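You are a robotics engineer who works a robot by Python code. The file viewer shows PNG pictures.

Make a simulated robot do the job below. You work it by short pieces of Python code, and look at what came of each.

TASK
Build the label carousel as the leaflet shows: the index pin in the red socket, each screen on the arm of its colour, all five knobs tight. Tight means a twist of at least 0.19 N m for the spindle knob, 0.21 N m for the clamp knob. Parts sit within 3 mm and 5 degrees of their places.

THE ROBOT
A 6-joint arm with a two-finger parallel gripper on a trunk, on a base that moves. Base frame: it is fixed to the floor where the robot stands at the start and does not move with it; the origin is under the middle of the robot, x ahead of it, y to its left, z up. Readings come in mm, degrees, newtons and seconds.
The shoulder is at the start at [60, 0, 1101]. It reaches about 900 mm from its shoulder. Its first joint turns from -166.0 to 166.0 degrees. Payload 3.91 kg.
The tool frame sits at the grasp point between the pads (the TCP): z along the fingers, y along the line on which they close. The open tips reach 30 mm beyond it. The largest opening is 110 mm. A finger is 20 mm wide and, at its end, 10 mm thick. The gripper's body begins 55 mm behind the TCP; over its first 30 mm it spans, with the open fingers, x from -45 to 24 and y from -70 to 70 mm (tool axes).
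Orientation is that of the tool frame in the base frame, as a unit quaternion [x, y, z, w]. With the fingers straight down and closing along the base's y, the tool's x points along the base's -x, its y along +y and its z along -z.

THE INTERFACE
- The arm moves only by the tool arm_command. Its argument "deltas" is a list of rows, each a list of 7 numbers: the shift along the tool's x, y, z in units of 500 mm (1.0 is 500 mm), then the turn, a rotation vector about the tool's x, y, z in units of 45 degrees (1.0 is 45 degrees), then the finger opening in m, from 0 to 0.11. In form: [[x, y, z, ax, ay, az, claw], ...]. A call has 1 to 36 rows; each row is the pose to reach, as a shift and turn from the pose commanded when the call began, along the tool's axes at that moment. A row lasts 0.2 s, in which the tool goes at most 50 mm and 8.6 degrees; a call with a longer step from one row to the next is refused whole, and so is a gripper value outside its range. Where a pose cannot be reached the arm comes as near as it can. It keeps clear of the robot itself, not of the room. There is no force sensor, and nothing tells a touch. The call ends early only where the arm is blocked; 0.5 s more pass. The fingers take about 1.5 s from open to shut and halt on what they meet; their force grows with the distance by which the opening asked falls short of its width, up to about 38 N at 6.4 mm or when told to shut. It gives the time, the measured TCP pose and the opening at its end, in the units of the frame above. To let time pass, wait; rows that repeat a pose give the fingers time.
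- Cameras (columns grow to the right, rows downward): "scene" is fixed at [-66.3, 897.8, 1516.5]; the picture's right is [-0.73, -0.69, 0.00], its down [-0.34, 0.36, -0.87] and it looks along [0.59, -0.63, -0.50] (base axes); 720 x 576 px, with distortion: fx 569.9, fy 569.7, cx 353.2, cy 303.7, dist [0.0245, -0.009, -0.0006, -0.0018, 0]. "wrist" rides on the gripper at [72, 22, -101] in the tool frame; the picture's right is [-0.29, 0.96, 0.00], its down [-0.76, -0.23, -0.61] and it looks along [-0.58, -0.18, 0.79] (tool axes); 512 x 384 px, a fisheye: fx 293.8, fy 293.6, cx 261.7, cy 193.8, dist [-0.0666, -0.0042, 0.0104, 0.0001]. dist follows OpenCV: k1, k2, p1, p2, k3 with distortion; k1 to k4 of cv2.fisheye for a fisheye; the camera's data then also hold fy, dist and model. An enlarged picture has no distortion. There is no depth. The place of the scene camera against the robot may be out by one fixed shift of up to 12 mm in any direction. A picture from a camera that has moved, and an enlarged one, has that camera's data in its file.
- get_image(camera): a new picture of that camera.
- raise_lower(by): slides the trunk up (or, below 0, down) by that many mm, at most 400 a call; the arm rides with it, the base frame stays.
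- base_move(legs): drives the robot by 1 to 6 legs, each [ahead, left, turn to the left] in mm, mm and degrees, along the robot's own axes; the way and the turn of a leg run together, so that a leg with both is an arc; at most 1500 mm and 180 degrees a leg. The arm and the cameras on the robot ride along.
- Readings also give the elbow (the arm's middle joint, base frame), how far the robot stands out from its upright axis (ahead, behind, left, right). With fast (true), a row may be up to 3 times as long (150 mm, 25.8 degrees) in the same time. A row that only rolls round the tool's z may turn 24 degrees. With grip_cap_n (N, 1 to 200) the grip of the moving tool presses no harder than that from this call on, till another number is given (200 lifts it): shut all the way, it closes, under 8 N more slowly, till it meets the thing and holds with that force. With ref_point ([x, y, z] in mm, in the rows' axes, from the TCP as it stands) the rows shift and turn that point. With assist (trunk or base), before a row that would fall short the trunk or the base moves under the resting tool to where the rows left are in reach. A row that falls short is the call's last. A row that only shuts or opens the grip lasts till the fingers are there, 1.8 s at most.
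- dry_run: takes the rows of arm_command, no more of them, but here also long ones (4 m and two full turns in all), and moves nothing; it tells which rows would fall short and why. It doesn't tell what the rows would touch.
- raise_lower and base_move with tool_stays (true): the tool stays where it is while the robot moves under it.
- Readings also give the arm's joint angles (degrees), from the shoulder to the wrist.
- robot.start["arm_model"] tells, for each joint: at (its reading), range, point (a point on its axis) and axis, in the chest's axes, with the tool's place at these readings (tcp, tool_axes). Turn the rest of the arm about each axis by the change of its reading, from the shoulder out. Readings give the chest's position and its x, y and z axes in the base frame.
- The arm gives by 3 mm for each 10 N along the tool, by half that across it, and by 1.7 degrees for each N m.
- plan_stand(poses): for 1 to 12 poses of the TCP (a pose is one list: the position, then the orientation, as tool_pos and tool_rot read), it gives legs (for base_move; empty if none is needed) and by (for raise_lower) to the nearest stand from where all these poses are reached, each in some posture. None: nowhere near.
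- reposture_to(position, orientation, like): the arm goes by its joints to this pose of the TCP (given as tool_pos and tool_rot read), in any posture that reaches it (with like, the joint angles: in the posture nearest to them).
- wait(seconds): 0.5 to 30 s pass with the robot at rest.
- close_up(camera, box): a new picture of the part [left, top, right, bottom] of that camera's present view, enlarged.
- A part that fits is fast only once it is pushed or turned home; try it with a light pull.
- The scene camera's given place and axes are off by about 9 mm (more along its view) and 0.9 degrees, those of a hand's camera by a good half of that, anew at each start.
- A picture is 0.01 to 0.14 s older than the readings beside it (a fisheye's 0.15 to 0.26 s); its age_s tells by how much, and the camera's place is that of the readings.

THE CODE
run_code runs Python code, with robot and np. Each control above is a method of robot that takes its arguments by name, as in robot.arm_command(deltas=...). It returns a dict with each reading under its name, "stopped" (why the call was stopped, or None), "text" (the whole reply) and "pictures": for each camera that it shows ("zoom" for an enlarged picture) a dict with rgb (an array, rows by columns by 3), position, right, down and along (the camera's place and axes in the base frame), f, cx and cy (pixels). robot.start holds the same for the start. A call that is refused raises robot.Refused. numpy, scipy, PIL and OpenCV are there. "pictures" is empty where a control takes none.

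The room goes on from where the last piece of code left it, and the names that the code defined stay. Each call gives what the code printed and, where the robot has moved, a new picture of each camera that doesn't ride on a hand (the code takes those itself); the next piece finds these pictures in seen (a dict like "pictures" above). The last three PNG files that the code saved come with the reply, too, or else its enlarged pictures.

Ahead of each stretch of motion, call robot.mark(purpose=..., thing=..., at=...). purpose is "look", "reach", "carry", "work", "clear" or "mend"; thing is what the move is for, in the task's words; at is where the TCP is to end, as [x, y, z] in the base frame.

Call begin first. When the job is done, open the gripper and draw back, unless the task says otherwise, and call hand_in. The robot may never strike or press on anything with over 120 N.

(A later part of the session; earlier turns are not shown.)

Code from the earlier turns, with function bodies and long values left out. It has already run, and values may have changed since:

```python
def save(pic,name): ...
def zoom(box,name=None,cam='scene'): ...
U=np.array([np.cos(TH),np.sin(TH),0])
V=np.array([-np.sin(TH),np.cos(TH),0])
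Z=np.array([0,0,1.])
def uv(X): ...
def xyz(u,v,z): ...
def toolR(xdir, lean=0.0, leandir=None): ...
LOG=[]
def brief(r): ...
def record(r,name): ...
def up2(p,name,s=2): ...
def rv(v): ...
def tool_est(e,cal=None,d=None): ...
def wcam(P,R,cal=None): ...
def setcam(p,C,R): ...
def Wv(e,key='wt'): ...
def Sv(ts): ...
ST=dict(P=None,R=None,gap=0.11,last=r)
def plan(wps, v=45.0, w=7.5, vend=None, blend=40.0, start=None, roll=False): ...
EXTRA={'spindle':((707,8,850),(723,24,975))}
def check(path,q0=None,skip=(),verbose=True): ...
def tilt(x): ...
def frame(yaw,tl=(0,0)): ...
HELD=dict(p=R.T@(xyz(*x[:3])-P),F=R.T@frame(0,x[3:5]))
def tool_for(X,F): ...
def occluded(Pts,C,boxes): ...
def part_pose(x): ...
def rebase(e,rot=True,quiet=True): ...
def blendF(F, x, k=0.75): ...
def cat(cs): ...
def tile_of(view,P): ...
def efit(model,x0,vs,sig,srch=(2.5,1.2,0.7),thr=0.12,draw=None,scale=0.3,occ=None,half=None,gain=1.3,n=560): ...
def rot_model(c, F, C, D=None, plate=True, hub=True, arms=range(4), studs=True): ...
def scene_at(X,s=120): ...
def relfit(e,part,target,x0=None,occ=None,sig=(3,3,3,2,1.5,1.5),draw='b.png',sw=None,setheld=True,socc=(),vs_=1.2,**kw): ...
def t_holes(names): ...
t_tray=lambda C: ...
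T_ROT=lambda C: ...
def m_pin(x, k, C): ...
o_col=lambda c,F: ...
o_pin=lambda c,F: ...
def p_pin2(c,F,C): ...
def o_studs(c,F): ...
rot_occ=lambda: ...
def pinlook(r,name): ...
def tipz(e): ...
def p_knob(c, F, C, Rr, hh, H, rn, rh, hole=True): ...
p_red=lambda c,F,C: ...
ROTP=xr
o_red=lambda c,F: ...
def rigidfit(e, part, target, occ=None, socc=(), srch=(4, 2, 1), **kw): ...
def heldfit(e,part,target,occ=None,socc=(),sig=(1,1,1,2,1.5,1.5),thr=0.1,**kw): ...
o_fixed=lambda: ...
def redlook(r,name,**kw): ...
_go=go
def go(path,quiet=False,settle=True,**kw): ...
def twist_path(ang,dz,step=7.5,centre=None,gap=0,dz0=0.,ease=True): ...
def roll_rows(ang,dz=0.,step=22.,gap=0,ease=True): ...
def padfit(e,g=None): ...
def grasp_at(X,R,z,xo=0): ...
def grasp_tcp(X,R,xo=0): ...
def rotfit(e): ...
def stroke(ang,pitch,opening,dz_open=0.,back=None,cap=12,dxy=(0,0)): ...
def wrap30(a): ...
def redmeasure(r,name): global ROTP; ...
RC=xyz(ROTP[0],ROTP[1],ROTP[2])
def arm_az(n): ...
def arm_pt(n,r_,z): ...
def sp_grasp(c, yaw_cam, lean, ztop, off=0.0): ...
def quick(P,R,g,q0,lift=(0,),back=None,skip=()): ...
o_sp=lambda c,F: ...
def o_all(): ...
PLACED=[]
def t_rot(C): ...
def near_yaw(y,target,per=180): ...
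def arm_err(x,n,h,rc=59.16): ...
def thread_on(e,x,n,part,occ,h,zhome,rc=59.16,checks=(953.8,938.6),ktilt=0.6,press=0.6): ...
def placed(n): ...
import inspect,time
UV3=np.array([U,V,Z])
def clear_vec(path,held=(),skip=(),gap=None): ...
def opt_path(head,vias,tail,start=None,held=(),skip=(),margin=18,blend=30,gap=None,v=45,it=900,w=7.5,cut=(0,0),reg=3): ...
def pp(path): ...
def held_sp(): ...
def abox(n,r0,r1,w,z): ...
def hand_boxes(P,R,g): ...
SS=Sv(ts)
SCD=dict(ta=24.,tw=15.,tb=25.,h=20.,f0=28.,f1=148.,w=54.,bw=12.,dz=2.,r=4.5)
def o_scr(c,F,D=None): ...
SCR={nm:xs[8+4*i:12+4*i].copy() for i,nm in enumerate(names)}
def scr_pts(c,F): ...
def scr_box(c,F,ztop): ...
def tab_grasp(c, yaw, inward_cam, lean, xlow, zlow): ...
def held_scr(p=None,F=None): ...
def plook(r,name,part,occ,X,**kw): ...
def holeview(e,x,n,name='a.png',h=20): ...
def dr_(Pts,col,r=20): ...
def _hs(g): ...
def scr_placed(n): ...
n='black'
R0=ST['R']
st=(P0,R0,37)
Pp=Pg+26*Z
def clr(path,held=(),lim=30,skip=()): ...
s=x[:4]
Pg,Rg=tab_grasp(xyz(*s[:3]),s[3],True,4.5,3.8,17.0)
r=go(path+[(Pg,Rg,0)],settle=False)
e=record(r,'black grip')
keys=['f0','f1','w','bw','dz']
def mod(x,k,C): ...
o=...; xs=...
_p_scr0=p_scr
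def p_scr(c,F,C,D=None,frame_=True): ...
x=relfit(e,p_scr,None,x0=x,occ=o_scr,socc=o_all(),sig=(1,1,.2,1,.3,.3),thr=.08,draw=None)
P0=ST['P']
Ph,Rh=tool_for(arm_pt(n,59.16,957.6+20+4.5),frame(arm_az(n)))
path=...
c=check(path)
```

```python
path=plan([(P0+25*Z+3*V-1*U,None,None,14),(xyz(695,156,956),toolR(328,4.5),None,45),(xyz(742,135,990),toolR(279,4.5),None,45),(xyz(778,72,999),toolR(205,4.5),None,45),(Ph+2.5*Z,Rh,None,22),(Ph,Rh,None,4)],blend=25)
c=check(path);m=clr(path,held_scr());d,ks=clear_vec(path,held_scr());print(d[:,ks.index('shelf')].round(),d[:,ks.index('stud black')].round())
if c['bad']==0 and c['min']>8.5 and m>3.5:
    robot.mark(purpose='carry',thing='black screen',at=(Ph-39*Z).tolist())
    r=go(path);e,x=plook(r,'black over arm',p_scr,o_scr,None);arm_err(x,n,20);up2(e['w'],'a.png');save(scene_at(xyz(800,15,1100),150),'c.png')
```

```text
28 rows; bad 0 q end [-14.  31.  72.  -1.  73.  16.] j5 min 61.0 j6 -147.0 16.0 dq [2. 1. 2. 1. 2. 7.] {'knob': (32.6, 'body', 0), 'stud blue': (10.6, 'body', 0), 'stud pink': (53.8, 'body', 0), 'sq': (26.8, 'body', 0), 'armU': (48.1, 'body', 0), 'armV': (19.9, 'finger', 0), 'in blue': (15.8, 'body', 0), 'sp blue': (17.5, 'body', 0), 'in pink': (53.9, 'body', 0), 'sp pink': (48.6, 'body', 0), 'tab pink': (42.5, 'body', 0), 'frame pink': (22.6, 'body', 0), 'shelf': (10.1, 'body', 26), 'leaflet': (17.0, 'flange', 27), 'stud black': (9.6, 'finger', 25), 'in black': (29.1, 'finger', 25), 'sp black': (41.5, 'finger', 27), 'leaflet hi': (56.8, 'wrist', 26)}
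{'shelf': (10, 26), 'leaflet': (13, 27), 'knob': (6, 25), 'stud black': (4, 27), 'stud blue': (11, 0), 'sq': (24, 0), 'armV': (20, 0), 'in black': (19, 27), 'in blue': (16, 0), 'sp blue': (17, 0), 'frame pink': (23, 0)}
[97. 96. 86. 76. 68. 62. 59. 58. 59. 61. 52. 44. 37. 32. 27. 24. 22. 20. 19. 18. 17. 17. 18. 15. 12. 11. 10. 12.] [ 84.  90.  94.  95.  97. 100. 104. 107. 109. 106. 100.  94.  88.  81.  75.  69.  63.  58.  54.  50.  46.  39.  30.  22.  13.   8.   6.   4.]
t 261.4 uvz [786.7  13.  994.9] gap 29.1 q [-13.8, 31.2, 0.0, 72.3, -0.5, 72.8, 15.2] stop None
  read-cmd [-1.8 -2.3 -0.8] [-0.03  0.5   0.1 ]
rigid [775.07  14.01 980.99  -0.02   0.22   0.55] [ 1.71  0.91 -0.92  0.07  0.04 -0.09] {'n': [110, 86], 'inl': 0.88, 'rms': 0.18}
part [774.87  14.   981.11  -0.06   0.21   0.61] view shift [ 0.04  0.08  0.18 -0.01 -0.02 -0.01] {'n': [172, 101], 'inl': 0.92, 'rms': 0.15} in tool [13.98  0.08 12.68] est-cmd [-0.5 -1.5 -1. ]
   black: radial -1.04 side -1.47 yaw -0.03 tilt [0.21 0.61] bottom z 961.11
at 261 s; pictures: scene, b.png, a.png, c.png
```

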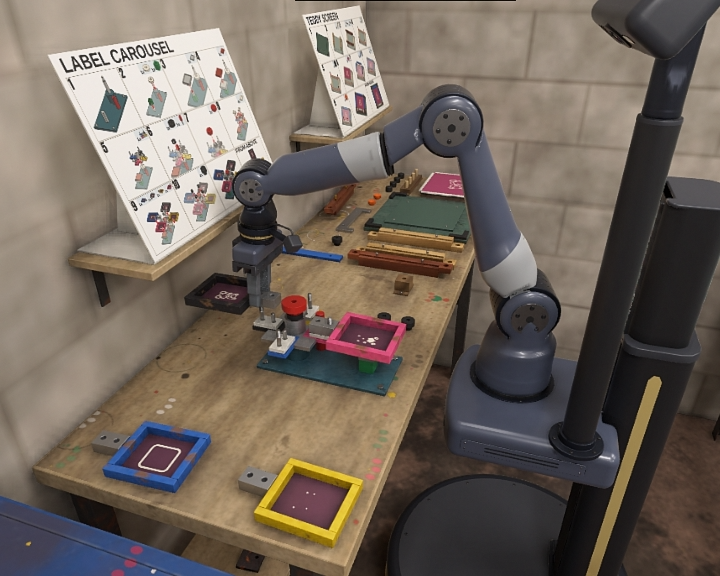

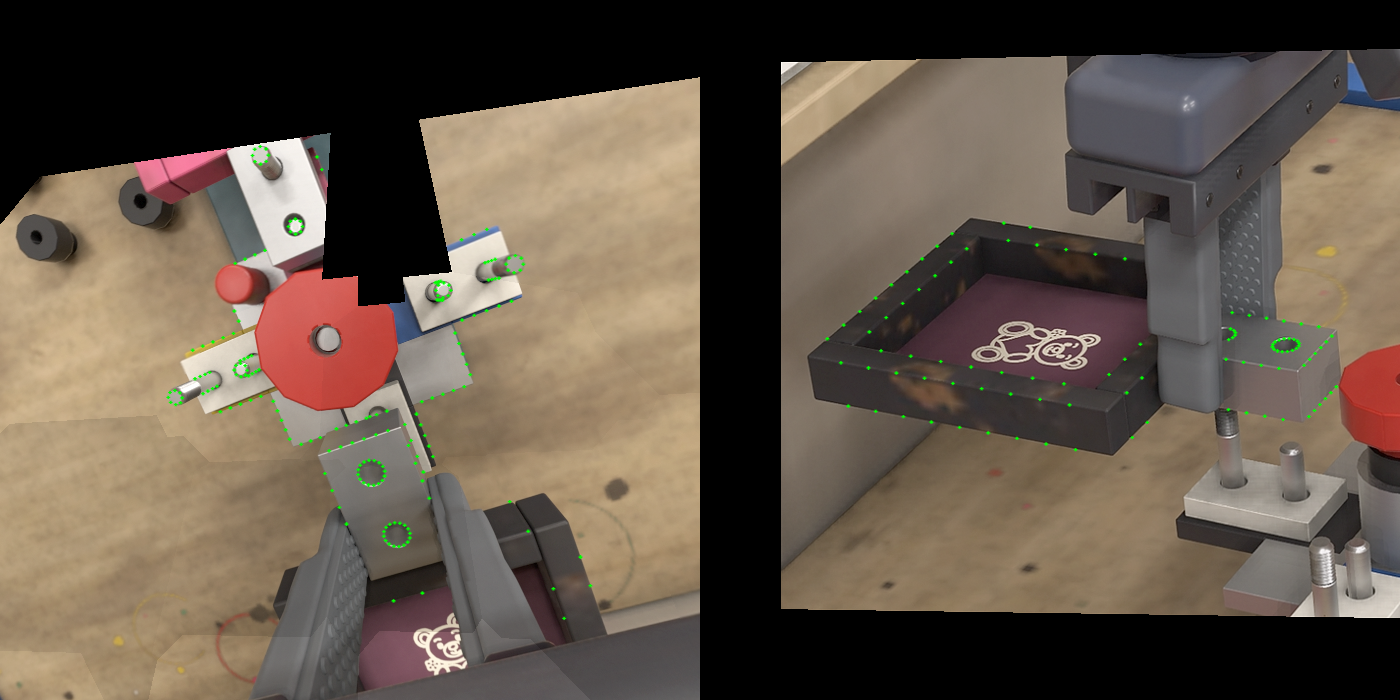

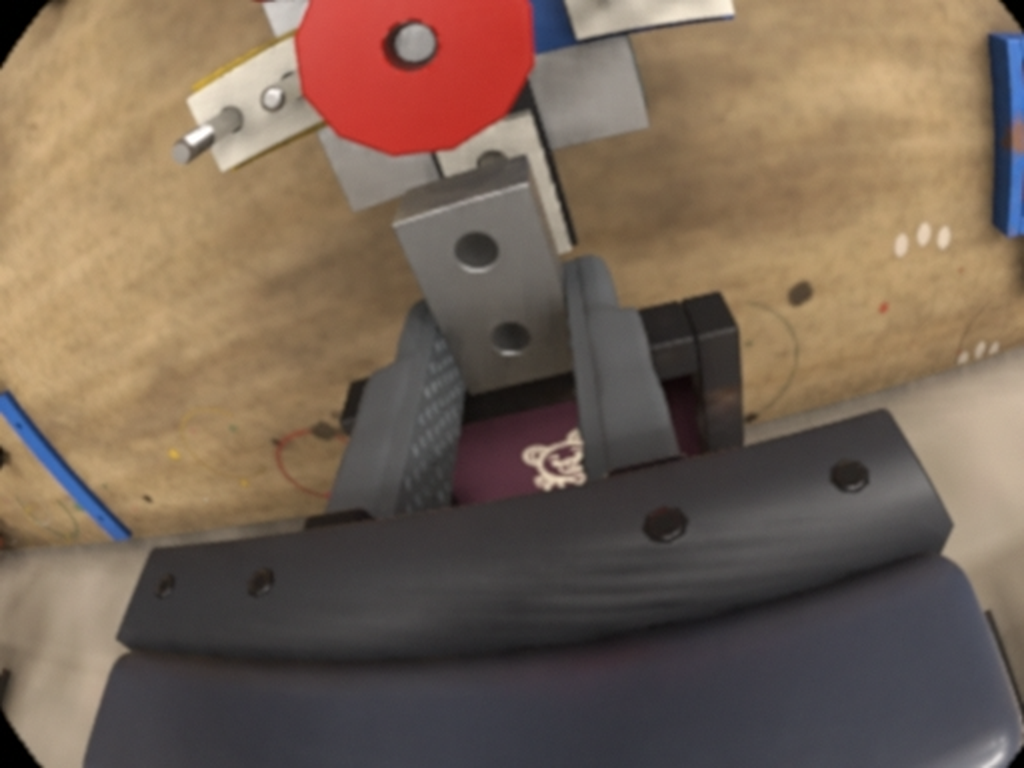

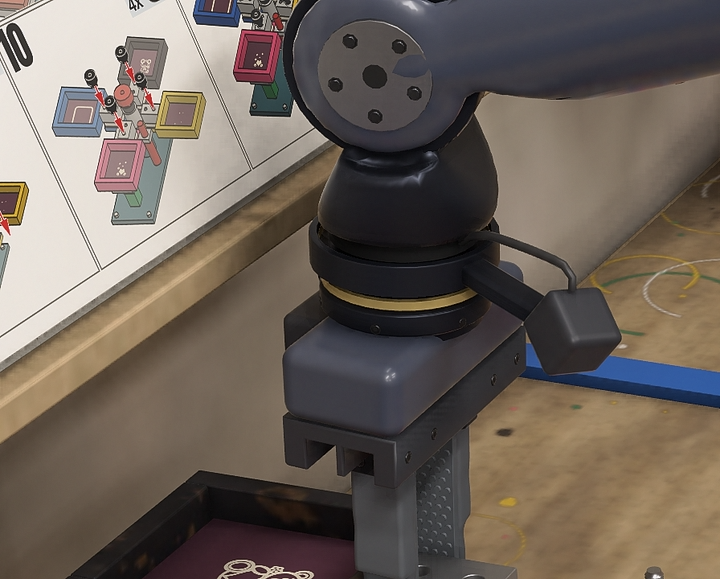

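```python
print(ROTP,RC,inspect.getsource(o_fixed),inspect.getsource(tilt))
def rotnow(e,extra=(),draw='a.png',sp=None,wrist=True):
    P,R=tool_est(e);sp=sp or scene_at(xyz(716,15,930));vs=[Sv(sp)]+([Wv(e)] if wrist else [])
    def m(x,k,C):
        c,F=part_pose(x)
        if k==0: return rot_model(c,F,C,hub=False)[:-1]
        d=xyz(*x[6:9]);Cn=C+d
        return [(a-d,t) for a,t in rot_model(c,F,Cn,hub=False)[:-1]]
    ob=hand_boxes(P,R,e['gap'])+o_all()+list(extra)
    x,o=efit(m,np.r_[ROTP[:6],0,0,0],vs,[.3,.3,.3,.5,1,1,.5,.5,.5],occ=ob,draw=draw,n=700,thr=.1,srch=(1.5,.7))
    print('rotor',x.round(2),'change',(x[:6]-ROTP[:6]).round(2),o);return x[:6]
xr=rotnow(e,o_scr(*part_pose(x)))
```

```text
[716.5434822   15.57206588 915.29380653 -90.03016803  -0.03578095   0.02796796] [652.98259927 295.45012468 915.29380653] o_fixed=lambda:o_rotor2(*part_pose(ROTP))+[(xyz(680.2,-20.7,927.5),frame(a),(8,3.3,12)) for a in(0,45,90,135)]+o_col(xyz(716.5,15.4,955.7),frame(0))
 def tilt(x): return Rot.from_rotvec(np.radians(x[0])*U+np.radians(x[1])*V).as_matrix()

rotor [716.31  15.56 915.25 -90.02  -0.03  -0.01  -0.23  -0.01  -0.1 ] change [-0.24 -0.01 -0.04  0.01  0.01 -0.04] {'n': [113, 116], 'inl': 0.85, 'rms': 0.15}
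at 261 s; pictures: a.png
```

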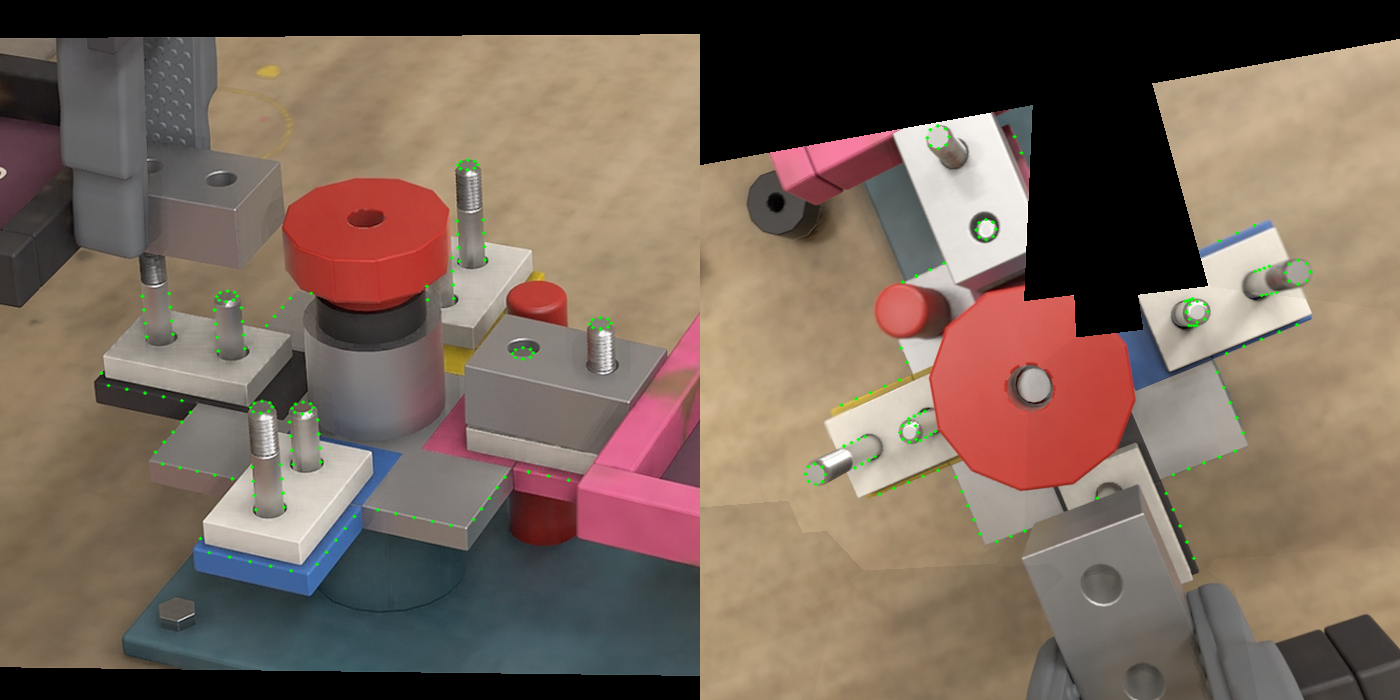

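```python
ROTP[:2]=xr[:2];RC=xyz(*ROTP[:3])
def thread_scr(e,x,n,bias=0.):
    yw=near_yaw(x[3],arm_az(n));assert abs(yw-x[3])<4
    c,F=part_pose(x);z0=(c-20*F[:,2])[2];zc=min(z0-.5,959.6);rebase(e);G=frame(arm_az(n))
    Fm=blendF(frame(yw),x,0.9);P1,R1=tool_for(arm_pt(n,59.16+bias,zc)+20*Fm[:,2],Fm);assert np.linalg.norm(P1-ST['P'])<12
    kw=dict(sig=(.5,.5,.7,1,1,1))
    r=go(plan([(P1,R1,None,3.5),(P1+(957.2-zc)*Z,R1,None,2.5)],blend=0.5),quiet=True);e,x=plook(r,n+' on tip',p_scr,o_scr,None,**kw);dr,ds,zb=arm_err(x,n,20)
    dr-=bias
    if np.hypot(dr,ds)>1.7: print('too far off');return e,x,False
    corr=-0.85*(G@[dr,ds,0]);wp=[(ST['P']+corr,None,None,2)] if np.hypot(dr,ds)>0.45 else []
    r=go(plan(wp+[(ST['P']+corr+(951-zb)*Z,None,None,3)],blend=.3),quiet=True);e,x=plook(r,n+' on stud',p_scr,o_scr,None,**kw);dr,ds,zb=arm_err(x,n,20)
    if zb>953.5 or r['stopped']: print('did not follow');return e,x,False
    corr=-0.5*(G@[dr-bias,ds,0]);Pc=ST['P']+corr-zb*Z
    r=go(plan([(Pc+944*Z,None,None,5),(Pc+939*Z,None,None,4),(Pc+926*Z,None,None,8),(Pc+922.9*Z,None,None,3.5)],blend=2),quiet=True)
    e,x=plook(r,n+' home',p_scr,o_scr,None,**kw);dr,ds,zb=arm_err(x,n,20);return e,x,abs(zb-923.5)<1.5
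e,x=plook(ST['last'],'black over arm',p_scr,o_scr,None);arm_err(x,n,20)
e,x,ok=thread_scr(e,x,n);print(ok);brief(ST['last'])
```

```text
rigid [774.65  14.06 981.2   -0.03   0.14   0.6 ] [ 1.52  1.07 -0.64 -0.   -0.02 -0.06] {'n': [112, 90], 'inl': 0.91, 'rms': 0.16}
part [774.75  14.06 981.18  -0.03   0.21   0.59] view shift [ 0.01  0.    0.07 -0.02  0.02 -0.02] {'n': [169, 100], 'inl': 0.91, 'rms': 0.15} in tool [13.89  0.08 12.8 ] est-cmd [-0.7 -1.4 -0.9]
   black: radial -0.92 side -1.40 yaw 0.00 tilt [0.21 0.59] bottom z 961.18
rigid [776.66  15.96 977.35   0.03   0.08  -0.18] [ 1.76  0.24 -0.94 -0.08 -0.   -0.04] {'n': [111, 88], 'inl': 0.89, 'rms': 0.17}
part [776.68  15.93 977.28   0.02   0.02  -0.2 ] view shift [-0.02 -0.02  0.12 -0.   -0.03 -0.02] {'n': [176, 100], 'inl': 0.94, 'rms': 0.15} in tool [13.87  0.06 12.99] est-cmd [1.1 0.4 0.3]
   black: radial 1.28 side 0.41 yaw 0.05 tilt [ 0.02 -0.2 ] bottom z 957.28
rigid [775.72  15.03 971.22   0.04   0.    -0.19] [ 1.54  0.22 -0.69  0.02  0.06 -0.04] {'n': [104, 85], 'inl': 0.86, 'rms': 0.17}
part [775.68  15.07 971.22  -0.01   0.02  -0.17] view shift [-0.    0.02 -0.08  0.01 -0.01 -0.01] {'n': [169, 94], 'inl': 0.9, 'rms': 0.16} in tool [13.91  0.07 12.89] est-cmd [ 1.2 -0.1  0.5]
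   black: radial 0.27 side -0.45 yaw 0.02 tilt [ 0.02 -0.17] bottom z 951.23
rigid [775.7   15.47 943.55   0.15   0.03  -0.21] [ 0.67  0.52 -0.28  0.08 -0.02  0.16] {'n': [104, 88], 'inl': 0.85, 'rms': 0.16}
part [775.66  15.54 943.55   0.02   0.06  -0.19] view shift [ 0.02  0.1  -0.17 -0.02  0.02  0.06] {'n': [157, 94], 'inl': 0.88, 'rms': 0.16} in tool [13.96  0.05 12.72] est-cmd [1.4 0.2 0.9]
   black: radial 0.26 side 0.03 yaw 0.05 tilt [ 0.06 -0.19] bottom z 923.55
True
t 265.7 uvz [785.9  13.9 958.1] gap 29.1 q [-14.2, 33.2, 0.0, 76.2, -1.0, 66.3, 15.8] stop None
at 266 s; pictures: scene, b.png
```

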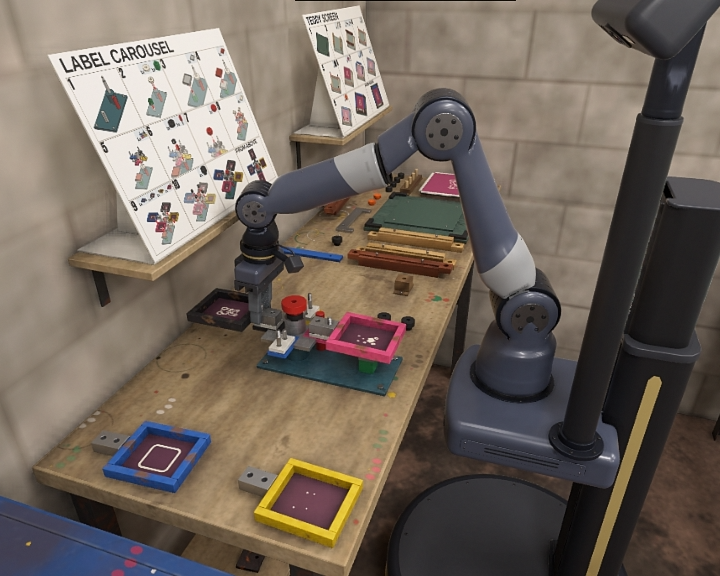

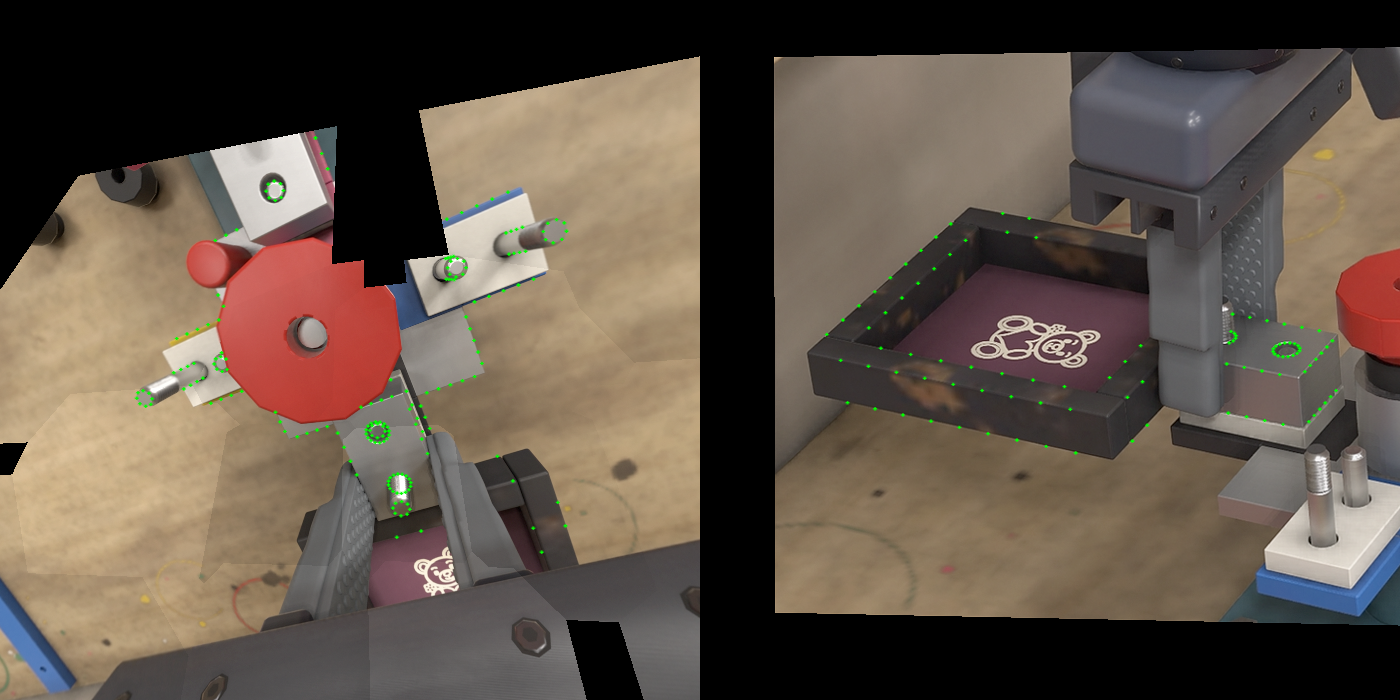

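```python
eBk=e;scr_placed('black');n='yellow';s=SCR[n];rebase(e,rot=False);P0=ST['P'];R0=ST['R'];st=(P0,R0,37)
c_=xyz(*s[:3]);F_=frame(s[3])
for ln in(0,8,15,22,30):
    Pg,Rg=tab_grasp(c_,s[3],False,ln,23.2-15*np.tan(np.radians(ln)) if ln else 13.2,17.3)
    Hp=Rg.T@(c_-Pg);HF=Rg.T@F_;Rh=frame(arm_az(n))@HF.T;cc=arm_pt(n,59.16,980);Ph=cc-Rh@Hp
    C,Rc=wcam(Ph,Rh);Pm=cat(t_rot(C))[0];vis=~occluded(Pm,C,hand_boxes(Ph,Rh,29)+o_scr(cc,frame(arm_az(n)))+[(cc+frame(arm_az(n))@[86,0,-19],frame(arm_az(n)),(59,54,.4))]+o_all())
    print(ln,uv(Pg),uv(Ph),vis.sum(),(Pm[vis]@UV3.T).std(0).round(),end=' ');quick(Ph,Rh,29,[15,20,0,90,0,60,-80])
up2(LOG[62]['w'],'a.png')
```

```text
0 [621.9 337.3 881.9] [716.3 -56.8 992.7] 23 [13. 19. 13.] 1 rows; bad 0 q end [ -7.  21.  87.   0.  72. -82.] j5 min 60.0 j6 -82.0 -80.0 dq [22.  1.  3.  0. 12.  2.] {'shelf': (50.6, 'body', 0), 'knob': (35.5, 'finger', 0), 'pin': (30.6, 'finger', 0), 'stud yellow': (12.6, 'finger', 0), 'sq': (48.9, 'finger', 0), 'armV': (46.2, 'finger', 0), 'in yellow': (27.8, 'finger', 0), 'sp yellow': (38.9, 'finger', 0), 'tab pink': (54.1, 'finger', 0), 'tab black': (54.2, 'finger', 0)}
8 [619.7 337.4 883. ] [716.3 -59.  993.8] 29 [29. 21. 18.] 1 rows; bad 0 q end [ -3.  21.  88.   8.  71. -89.] j5 min 60.0 j6 -89.0 -80.0 dq [18.  1.  2.  8. 11.  9.] {'shelf': (49.4, 'body', 0), 'knob': (36.0, 'finger', 0), 'pin': (31.5, 'finger', 0), 'stud yellow': (13.0, 'finger', 0), 'sq': (50.4, 'finger', 0), 'armV': (46.9, 'finger', 0), 'in yellow': (28.7, 'finger', 0), 'sp yellow': (39.5, 'finger', 0), 'tab pink': (53.9, 'finger', 0), 'tab black': (53.9, 'finger', 0)}
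15 [617.8 337.5 883.5] [716.3 -60.9 994.3] 28 [48. 14. 18.] 1 rows; bad 0 q end [  1.  21.  88.  16.  71. -95.] j5 min 60.0 j6 -95.0 -80.0 dq [14.  1.  2. 16. 11. 15.] {'shelf': (49.3, 'body', 0), 'knob': (35.1, 'finger', 0), 'pin': (32.3, 'finger', 0), 'stud yellow': (13.2, 'finger', 0), 'sq': (51.8, 'finger', 0), 'armV': (47.3, 'finger', 0), 'in yellow': (29.7, 'finger', 0), 'sp yellow': (40.0, 'finger', 0), 'tab pink': (53.8, 'finger', 0), 'tab black': (53.9, 'finger', 0)}
22 [616.  337.6 883.5] [716.3 -62.7 994.3] 20 [41. 13. 15.] 1 rows; bad 0 q end [   5.   21.   89.   23.   72. -101.] j5 min 60.0 j6 -101.0 -80.0 dq [10.  1.  1. 23. 12. 21.] {'shelf': (50.0, 'body', 0), 'knob': (34.2, 'finger', 0), 'pin': (33.2, 'finger', 0), 'stud yellow': (13.4, 'finger', 0), 'sq': (52.5, 'finger', 0), 'armV': (47.7, 'finger', 0), 'in yellow': (30.6, 'finger', 0), 'sp yellow': (40.4, 'finger', 0), 'tab pink': (53.8, 'finger', 0), 'tab black': (53.9, 'finger', 0)}
30 [614.2 337.7 882.9] [716.3 -64.5 993.7] 17 [13.  4. 11.] 1 rows; bad 0 q end [   9.   23.   90.   31.   74. -108.] j5 min 60.0 j6 -108.0 -80.0 dq [ 6.  3.  0. 31. 14. 28.] {'shelf': (52.0, 'body', 0), 'knob': (33.1, 'finger', 0), 'pin': (34.0, 'finger', 0), 'stud yellow': (13.6, 'finger', 0), 'sq': (52.1, 'finger', 0), 'armV': (48.0, 'finger', 0), 'in yellow': (31.5, 'finger', 0), 'sp yellow': (40.7, 'finger', 0), 'tab pink': (53.8, 'finger', 0), 'tab black': (53.8, 'finger', 0)}
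at 266 s; pictures: a.png
```

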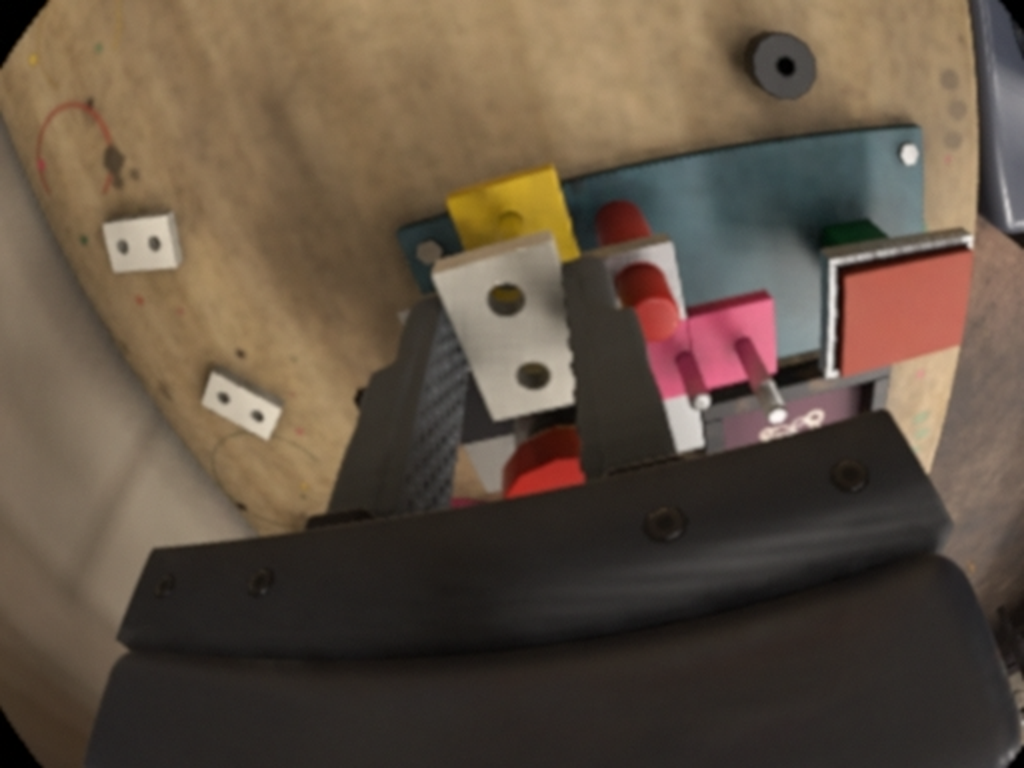

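```python
PS={}
def fit_placed(nm,es=(),draw='a.png',sp=None,hide=()):
    c=arm_pt(nm,59.16,943.5);F=frame(arm_az(nm));sp=sp or scene_at(c+F@[55,0,-10],124);vs=[Sv(sp)]+[Wv(a) for a in es]
    ob=o_all()+list(hide);oc={0:ob+hand_boxes(*tool_est(LOG[-1]),LOG[-1]['gap'])};oc.update({1+j:ob+hand_boxes(*tool_est(a),a['gap']) for j,a in enumerate(es)})
    x0=PS.get(nm,np.r_[uv(c),arm_az(nm),0,0])
    x,o=efit(lambda x,k,C:p_scr(*part_pose(x),C),x0,vs,[.7,.7,.4,1.5,1.5,1.5],occ=oc,draw=draw,thr=.08,srch=(3,1.5,.7),n=700)
    PS[nm]=x;print(nm,x.round(2),o);arm_err(x,nm,20);return x
fit_placed('pink',[LOG[-1],LOG[-2],LOG[-4]]);fit_placed('black',[LOG[-1]],draw=None)
def t_all(C): return t_rot(C)+sum([p_scr(*part_pose(v),C) for v in PS.values()],[])+t_holes([k for k in('k1','k2','k3') if k in KLEFT])
KLEFT=['k1','k2','k3','k4']
for ln in(-15,-8,0,8,15):
    Pg,Rg=tab_grasp(c_,s[3],False,ln,{-15:3,-8:3,0:13.2,8:21,15:19}[ln],17.3)
    Hp=Rg.T@(c_-Pg);HF=Rg.T@F_;Rh=frame(arm_az(n))@HF.T;cc=arm_pt(n,59.16,978);Ph=cc-Rh@Hp
    C,Rc=wcam(Ph,Rh);Pm=cat(t_all(C))[0];vis=~occluded(Pm,C,hand_boxes(Ph,Rh,29)+o_scr(cc,frame(arm_az(n)))+[(cc+frame(arm_az(n))@[86,0,-19],frame(arm_az(n)),(59,54,.4))]+o_all())
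    vis&=tile_of([setcam(p,C,Rc) for p in e['wt']],Pm)>=0
    print(ln,vis.sum(),(Pm[vis]@UV3.T).mean(0).round(),(Pm[vis]@UV3.T).std(0).round(),(Pm[vis]@U>716).sum())
```

```text
pink [656.81  15.77 944.13 179.85  -0.14  -1.67] {'n': [98, 32, 47, 50], 'inl': 0.84, 'rms': 0.16}
   pink: radial -0.25 side -0.13 yaw -0.12 tilt [-0.14 -1.67] bottom z 924.14
black [775.62  15.57 943.57   0.01   0.05  -0.19] {'n': [94, 45], 'inl': 0.89, 'rms': 0.15}
   black: radial 0.22 side 0.06 yaw 0.04 tilt [ 0.05 -0.19] bottom z 923.57
-15 142 [666. -49. 917.] [124.  55.  28.] 39
-8 146 [673. -47. 917.] [125.  55.  28.] 45
0 183 [677. -34. 922.] [115.  55.  27.] 51
8 215 [680. -23. 926.] [113.  56.  26.] 60
15 219 [685. -17. 928.] [119.  56.  26.] 63
at 266 s; pictures: none, as the robot has not moved
```

```python
Pg,Rg=tab_grasp(c_,s[3],False,10,20.3,17.3);Pp=Pg+26*Z-1*F_[:,0]
path=plan([(P0+39*Z-4*U,toolR(180,7),None,18),(xyz(762,110,1000),toolR(179,10),42,45),(Pp+35*Z+xyz(12,-30,0),Rg,46,45),(Pp,Rg,46,22)],start=st,blend=25)
c=check(path[1:]);pp(path)
if c['bad']==0 and c['min']>7:
    robot.mark(purpose='clear',thing='black screen',at=(P0+39*Z-4*U).tolist())
    _go([(P0,R0,37)]+path[:3],quiet=True)
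    robot.mark(purpose='reach',thing='yellow screen',at=Pg.tolist())
    r=go(path[3:]);e=record(r,'yellow hover');e['sp']=zoom([230,445,370,557])
    x=relfit(e,p_scr,None,x0=[*s,0,0],occ=o_scr,sig=(1,1,.2,1,.01,.01),setheld=False,vs_=2,srch=(4,2,1,.7),thr=.08);up2(e['w'],'a.png')
    fit_placed('black',draw='c.png')
```

```text
13 rows; bad 0 q end [-57.  44.  68. -10.  64.  65.] j5 min 64.0 j6 16.0 65.0 dq [5. 3. 2. 1. 2. 6.] {'shelf': (18.9, 'flange', 0), 'leaflet': (23.4, 'flange', 0), 'knob': (24.4, 'finger', 2), 'stud black': (12.4, 'finger', 1), 'sq': (34.9, 'finger', 0), 'armU': (31.6, 'finger', 0), 'armV': (47.7, 'finger', 4), 'sp yellow': (55.6, 'finger', 0), 'in black': (21.7, 'finger', 0), 'sp black': (24.9, 'finger', 0), 'sp blue': (41.6, 'finger', 4), 'tab black': (6.9, 'finger', 0), 'frame black': (9.1, 'finger', 0), 'stud blue': (25.9, 'finger', 4), 'in blue': (47.5, 'finger', 3), 'lying yellow': (8.7, 'finger', 12)}
788 15 962 x180 | 786 15 978 x180 | 783 20 993 x179 | 775 54 997 x179 | 764 96 999 x179 | 746 133 993 x178 | 723 168 983 x178 | 700 203 973 x178 | 677 239 963 x177 | 654 274 953 x177 | 634 305 942 x177 | 626 321 928 x177 | 622 333 914 x177 | 620 337 909 x177
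at 266 s; pictures: none, as the robot has not moved
```

```python
robot.mark(purpose='clear',thing='black screen',at=(P0+39*Z-4*U).tolist())
_go([(P0,R0,37)]+path[:3],quiet=True)
robot.mark(purpose='reach',thing='yellow screen',at=Pg.tolist())
r=go(path[3:]);e=record(r,'yellow hover');e['sp']=zoom([230,445,370,557])
x=relfit(e,p_scr,None,x0=[*s,0,0],occ=o_scr,sig=(1,1,.2,1,.01,.01),setheld=False,vs_=2,srch=(4,2,1,.7),thr=.08);up2(e['w'],'a.png')
fit_placed('black',draw='c.png')
```

```text
t 269.9 uvz [619.2 337.9 907.9] gap 46.3 q [-57.5, 43.9, 0.0, 68.2, -10.4, 63.2, 66.0] stop None
  read-cmd [-1.2  0.5 -1.3] [ 0.06 -0.6  -0.2 ]
part [635.07 336.79 869.19 177.44  -0.    -0.  ] view shift [ 0.48  1.24 -0.22 -0.01  0.01 -0.01] {'n': [97, 95], 'inl': 0.95, 'rms': 0.14} in tool [-8.06 -0.91 39.76] est-cmd [-0.4  1.1 -2.4]
black [776.38  14.84 944.03  -0.14  -0.01   2.65] {'n': [97], 'inl': 0.87, 'rms': 0.14}
   black: radial -0.01 side -0.69 yaw -0.11 tilt [-0.01  2.65] bottom z 924.05
at 270 s; pictures: scene, b.png, a.png, c.png
```

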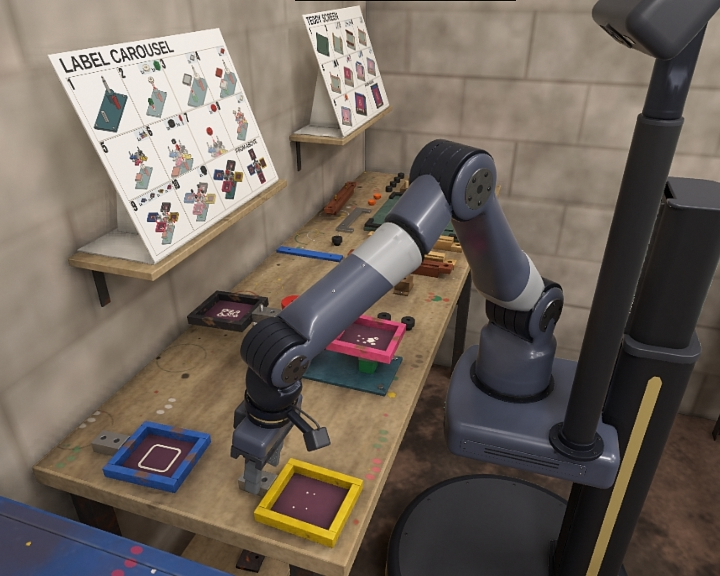

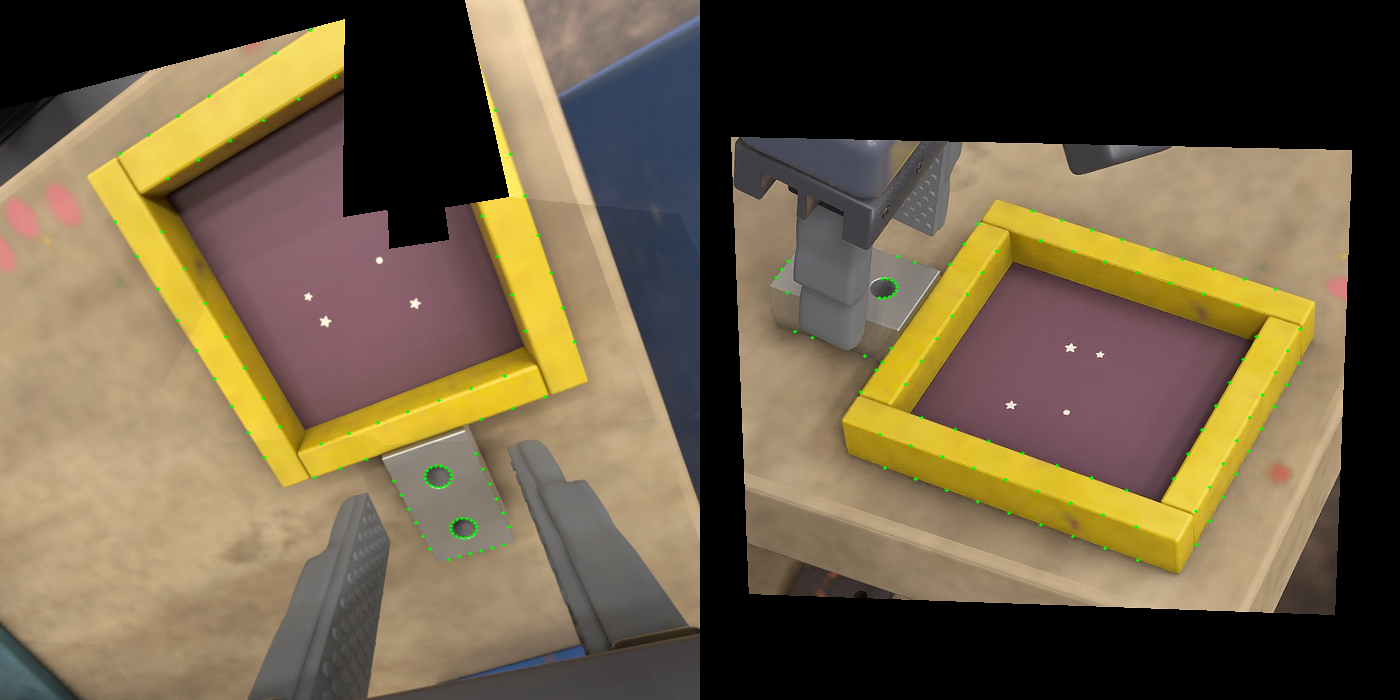

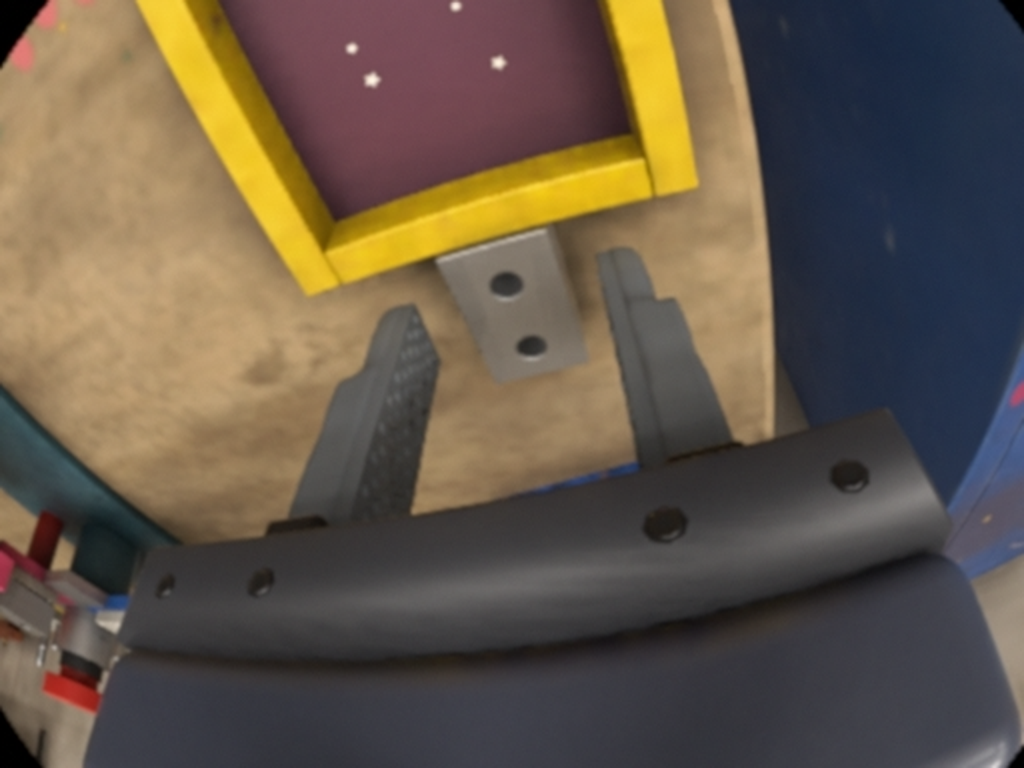

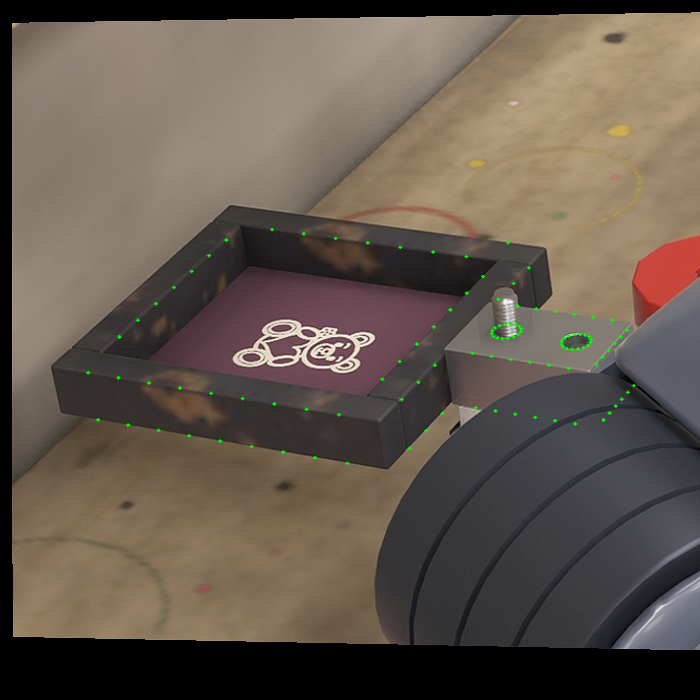

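```python
SPO=[b for b in PLACED if b[2]==(23.6,14.6,3.6)];print(len(SPO))
def o_all(): return o_fixed()+o_red(xyz(716.4,15.5,978),frame(0))+SPO+sum([o_scr(*part_pose(v)) for v in PS.values()],[])+KOCC
KOCC=[]
EXTRA['frame black'][0][2]=914;EXTRA['frame pink'][0][2]=917
s=x[:4];SCR[n]=s.copy();rebase(e);Pg,Rg=tab_grasp(xyz(*s[:3]),s[3],False,10,20.0,17.0)
path=plan([(Pg+14*Z-1*F_[:,0],Rg,43,12),(Pg,Rg,40,8)],blend=4);clr(path)
r=go(path+[(Pg,Rg,0)],settle=False)
e=record(r,'yellow grip');e['sp']=zoom([230,445,370,557])
x=relfit(e,p_scr,None,x0=[*s,0,0],occ=o_scr,sig=(1,1,.2,1,.3,.3),thr=.08)
rebase(e);EXTRA.pop('lying yellow');P0=ST['P']
Ph,Rh=tool_for(arm_pt(n,59.16,957.6+20+4.5),frame(arm_az(n)));print(uv(Ph),arm_az(n))
path=opt_path([(P0+22*Z,None,None,14)],[(650,180,1005,205,10,-1),(700,10,1028,255,10,-1)],[(Ph+22*Z,Rh,None,30),(Ph,Rh,None,10)],held=held_scr(),cut=(2,4),it=500,margin=15)
c=check(path);pp(path);clr(path,held_scr())
```

```text
4
{'lying yellow': (-17, 3)}
t 271.5 uvz [619.4 336.8 884. ] gap 29.5 q [-57.1, 45.6, 0.0, 69.5, -9.9, 60.3, 65.6] stop None
  read-cmd [-0.3 -0.7  0.5] [0.14 0.11 0.18]
part [635.11 337.31 869.13 177.67  -0.02  -0.07] view shift [ 1.8   0.76 -1.12  0.01  0.01  0.  ] {'n': [83, 76], 'inl': 0.92, 'rms': 0.13} in tool [-11.59   0.15  17.23] est-cmd [1.  0.3 0.7]
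[716.4 -57.9 997.1] -90.03016802990004
vias [[654.0, 177.0, 1011.0, 213.0, 10.0], [698.0, 13.0, 1042.0, 253.0, 10.0]] cost 672 4s
18 rows; bad 0 q end [ -2.  21.  87.  10.  72. -90.] j5 min 60.0 j6 -90.0 66.0 dq [ 5.  5.  5.  2.  2. 13.] {'stud blue': (42.7, 'finger', 9), 'knob': (22.7, 'finger', 13), 'in blue': (58.0, 'finger', 9), 'stud pink': (57.4, 'finger', 11), 'shelf': (44.2, 'body', 15), 'leaflet': (51.6, 'body', 14), 'pin': (33.5, 'finger', 17), 'stud yellow': (15.2, 'finger', 17), 'in yellow': (31.1, 'finger', 17), 'tab pink': (54.0, 'finger', 17), 'sp yellow': (42.8, 'finger', 17), 'sq': (53.4, 'finger', 17), 'armV': (50.1, 'finger', 17), 'tab black': (54.0, 'finger', 17)}
620 337 888 x177 | 621 335 901 x177 | 625 315 920 x182 | 632 282 942 x189 | 639 248 964 x197 | 645 215 986 x204 | 652 182 1006 x212 | 660 150 1016 x219 | 669 119 1022 x227 | 677 89 1028 x234 | 686 58 1034 x242 | 694 27 1038 x249 | 702 -1 1036 x256 | 709 -29 1028 x263 | 714 -50 1019 x268 | 716 -57 1009 x269 | 716 -57 1000 x269 | 716 -57 997 x269
{'knob': (9, 14), 'pin': (27, 17), 'stud yellow': (4, 17), 'stud pink': (29, 8), 'in yellow': (19, 17)}
at 272 s; pictures: scene, b.png
```

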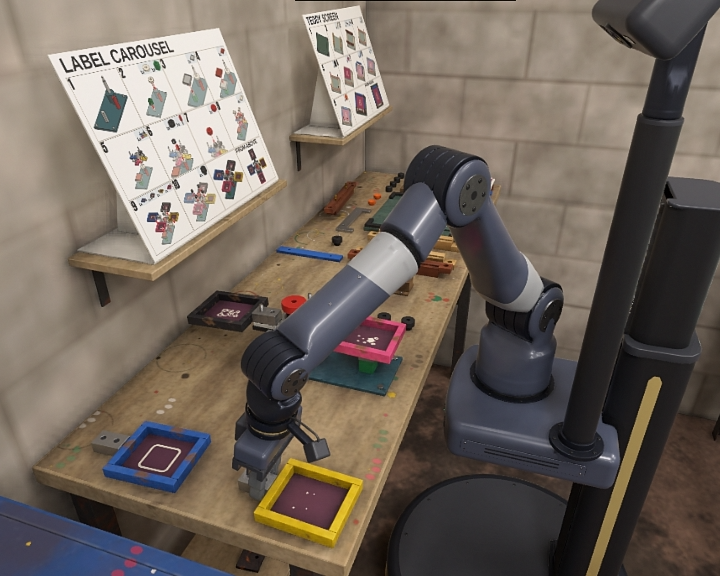

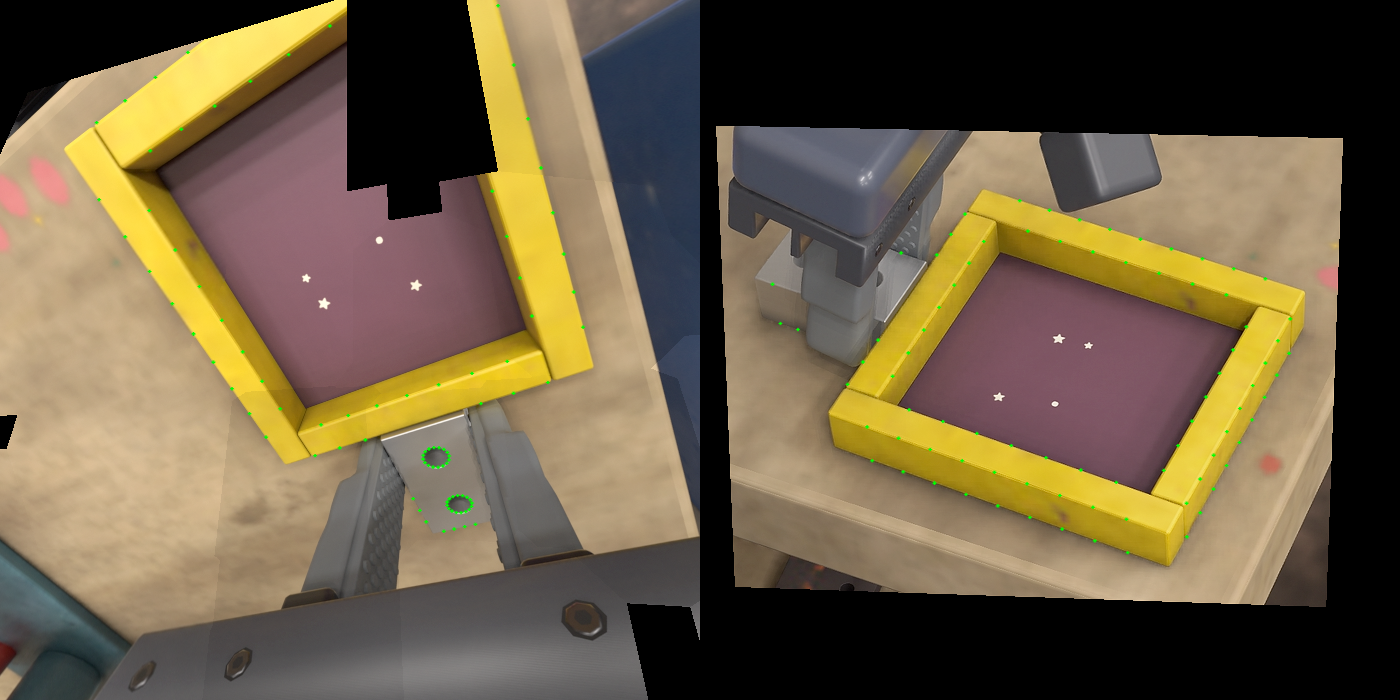

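```python
_o_scr0=o_scr
def o_scr(c,F,D=None): return _o_scr0(c,F,D)+[(c+F@[86,0,-18.6],F,(58,53,.4))]
def plook(r,name,part,occ,X,**kw):
    e=record(r,name)
    if part is p_scr:
        P,R=tool_est(e);X=P+R@(HELD['p']+HELD['F']@[55,0,-10]);e['sp']=scene_at(X,124)
    else: e['sp']=scene_at(X)
    x=heldfit(e,part,t_all,occ=occ,socc=o_all(),**kw);return e,x
path=plan([(P0+22*Z,None,None,14),(xyz(654,177,1008),toolR(213,10),None,45),(xyz(700,5,1040),toolR(256,10),None,45),(Ph+26*Z-5*V,Rh,None,30),(Ph,Rh,None,10)],blend=25)
c=check(path);m=clr(path,held_scr())
if c['bad']==0 and m>3.5:
    robot.mark(purpose='carry',thing='yellow screen',at=(Ph-39*Z).tolist())
    r=go(path);fit_placed('black',draw=None);fit_placed('pink',[LOG[i] for i in range(len(LOG)) if LOG[i]['name'] in('black home','black on stud','black over arm')],draw=None)
    e,x=plook(r,'yellow over arm',p_scr,o_scr,None);arm_err(x,n,20);up2(e['w'],'a.png')
```

```text
19 rows; bad 0 q end [ -2.  21.  87.  10.  72. -90.] j5 min 60.0 j6 -90.0 66.0 dq [ 5.  5.  5.  2.  2. 13.] {'stud blue': (38.7, 'finger', 9), 'knob': (24.2, 'finger', 10), 'in blue': (55.4, 'finger', 9), 'stud pink': (55.3, 'finger', 11), 'shelf': (43.7, 'body', 15), 'leaflet': (50.2, 'body', 15), 'stud yellow': (15.2, 'finger', 18), 'in yellow': (31.1, 'finger', 18), 'pin': (33.5, 'finger', 18), 'sp yellow': (42.8, 'finger', 18), 'sq': (53.4, 'finger', 18), 'armV': (50.1, 'finger', 18), 'tab pink': (54.0, 'finger', 18), 'tab black': (54.0, 'finger', 18)}
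{'knob': (10, 9), 'pin': (27, 18), 'stud yellow': (4, 18), 'stud pink': (25, 8), 'in yellow': (19, 18), 'frame pink': (26, 6)}
t 275.8 uvz [714.9 -58.6 997.5] gap 29.3 q [-1.7, 20.3, 0.0, 87.8, 10.4, 71.5, -90.0] stop None
  read-cmd [-1.5 -0.6  0.4] [ 0.08 -0.25 -0.07]
black [776.39  14.8  944.02  -0.09  -0.01   2.64] {'n': [125], 'inl': 0.93, 'rms': 0.13}
   black: radial 0.00 side -0.73 yaw -0.06 tilt [-0.01  2.64] bottom z 924.04
pink [656.88  15.77 944.29 179.97  -0.05  -1.77] {'n': [126, 43, 46, 48, 32], 'inl': 0.86, 'rms': 0.18}
   pink: radial -0.36 side -0.16 yaw 0.00 tilt [-0.05 -1.77] bottom z 924.30
rigid [716.85 -44.84 982.32 -90.15   0.03  -0.16] [-0.14  0.98 -1.03  0.03  0.03 -0.04] {'n': [179, 82], 'inl': 0.77, 'rms': 0.18}
part [716.88 -44.69 982.18 -90.24  -0.16  -0.14] view shift [-0.04 -0.21  0.07  0.06  0.01 -0.03] {'n': [274, 90], 'inl': 0.88, 'rms': 0.17} in tool [-11.88   0.09  17.51] est-cmd [ 0.5 -1.5  0.3]
   yellow: radial 1.15 side 0.66 yaw -0.21 tilt [-0.16 -0.14] bottom z 962.18
at 276 s; pictures: scene, b.png, a.png
```

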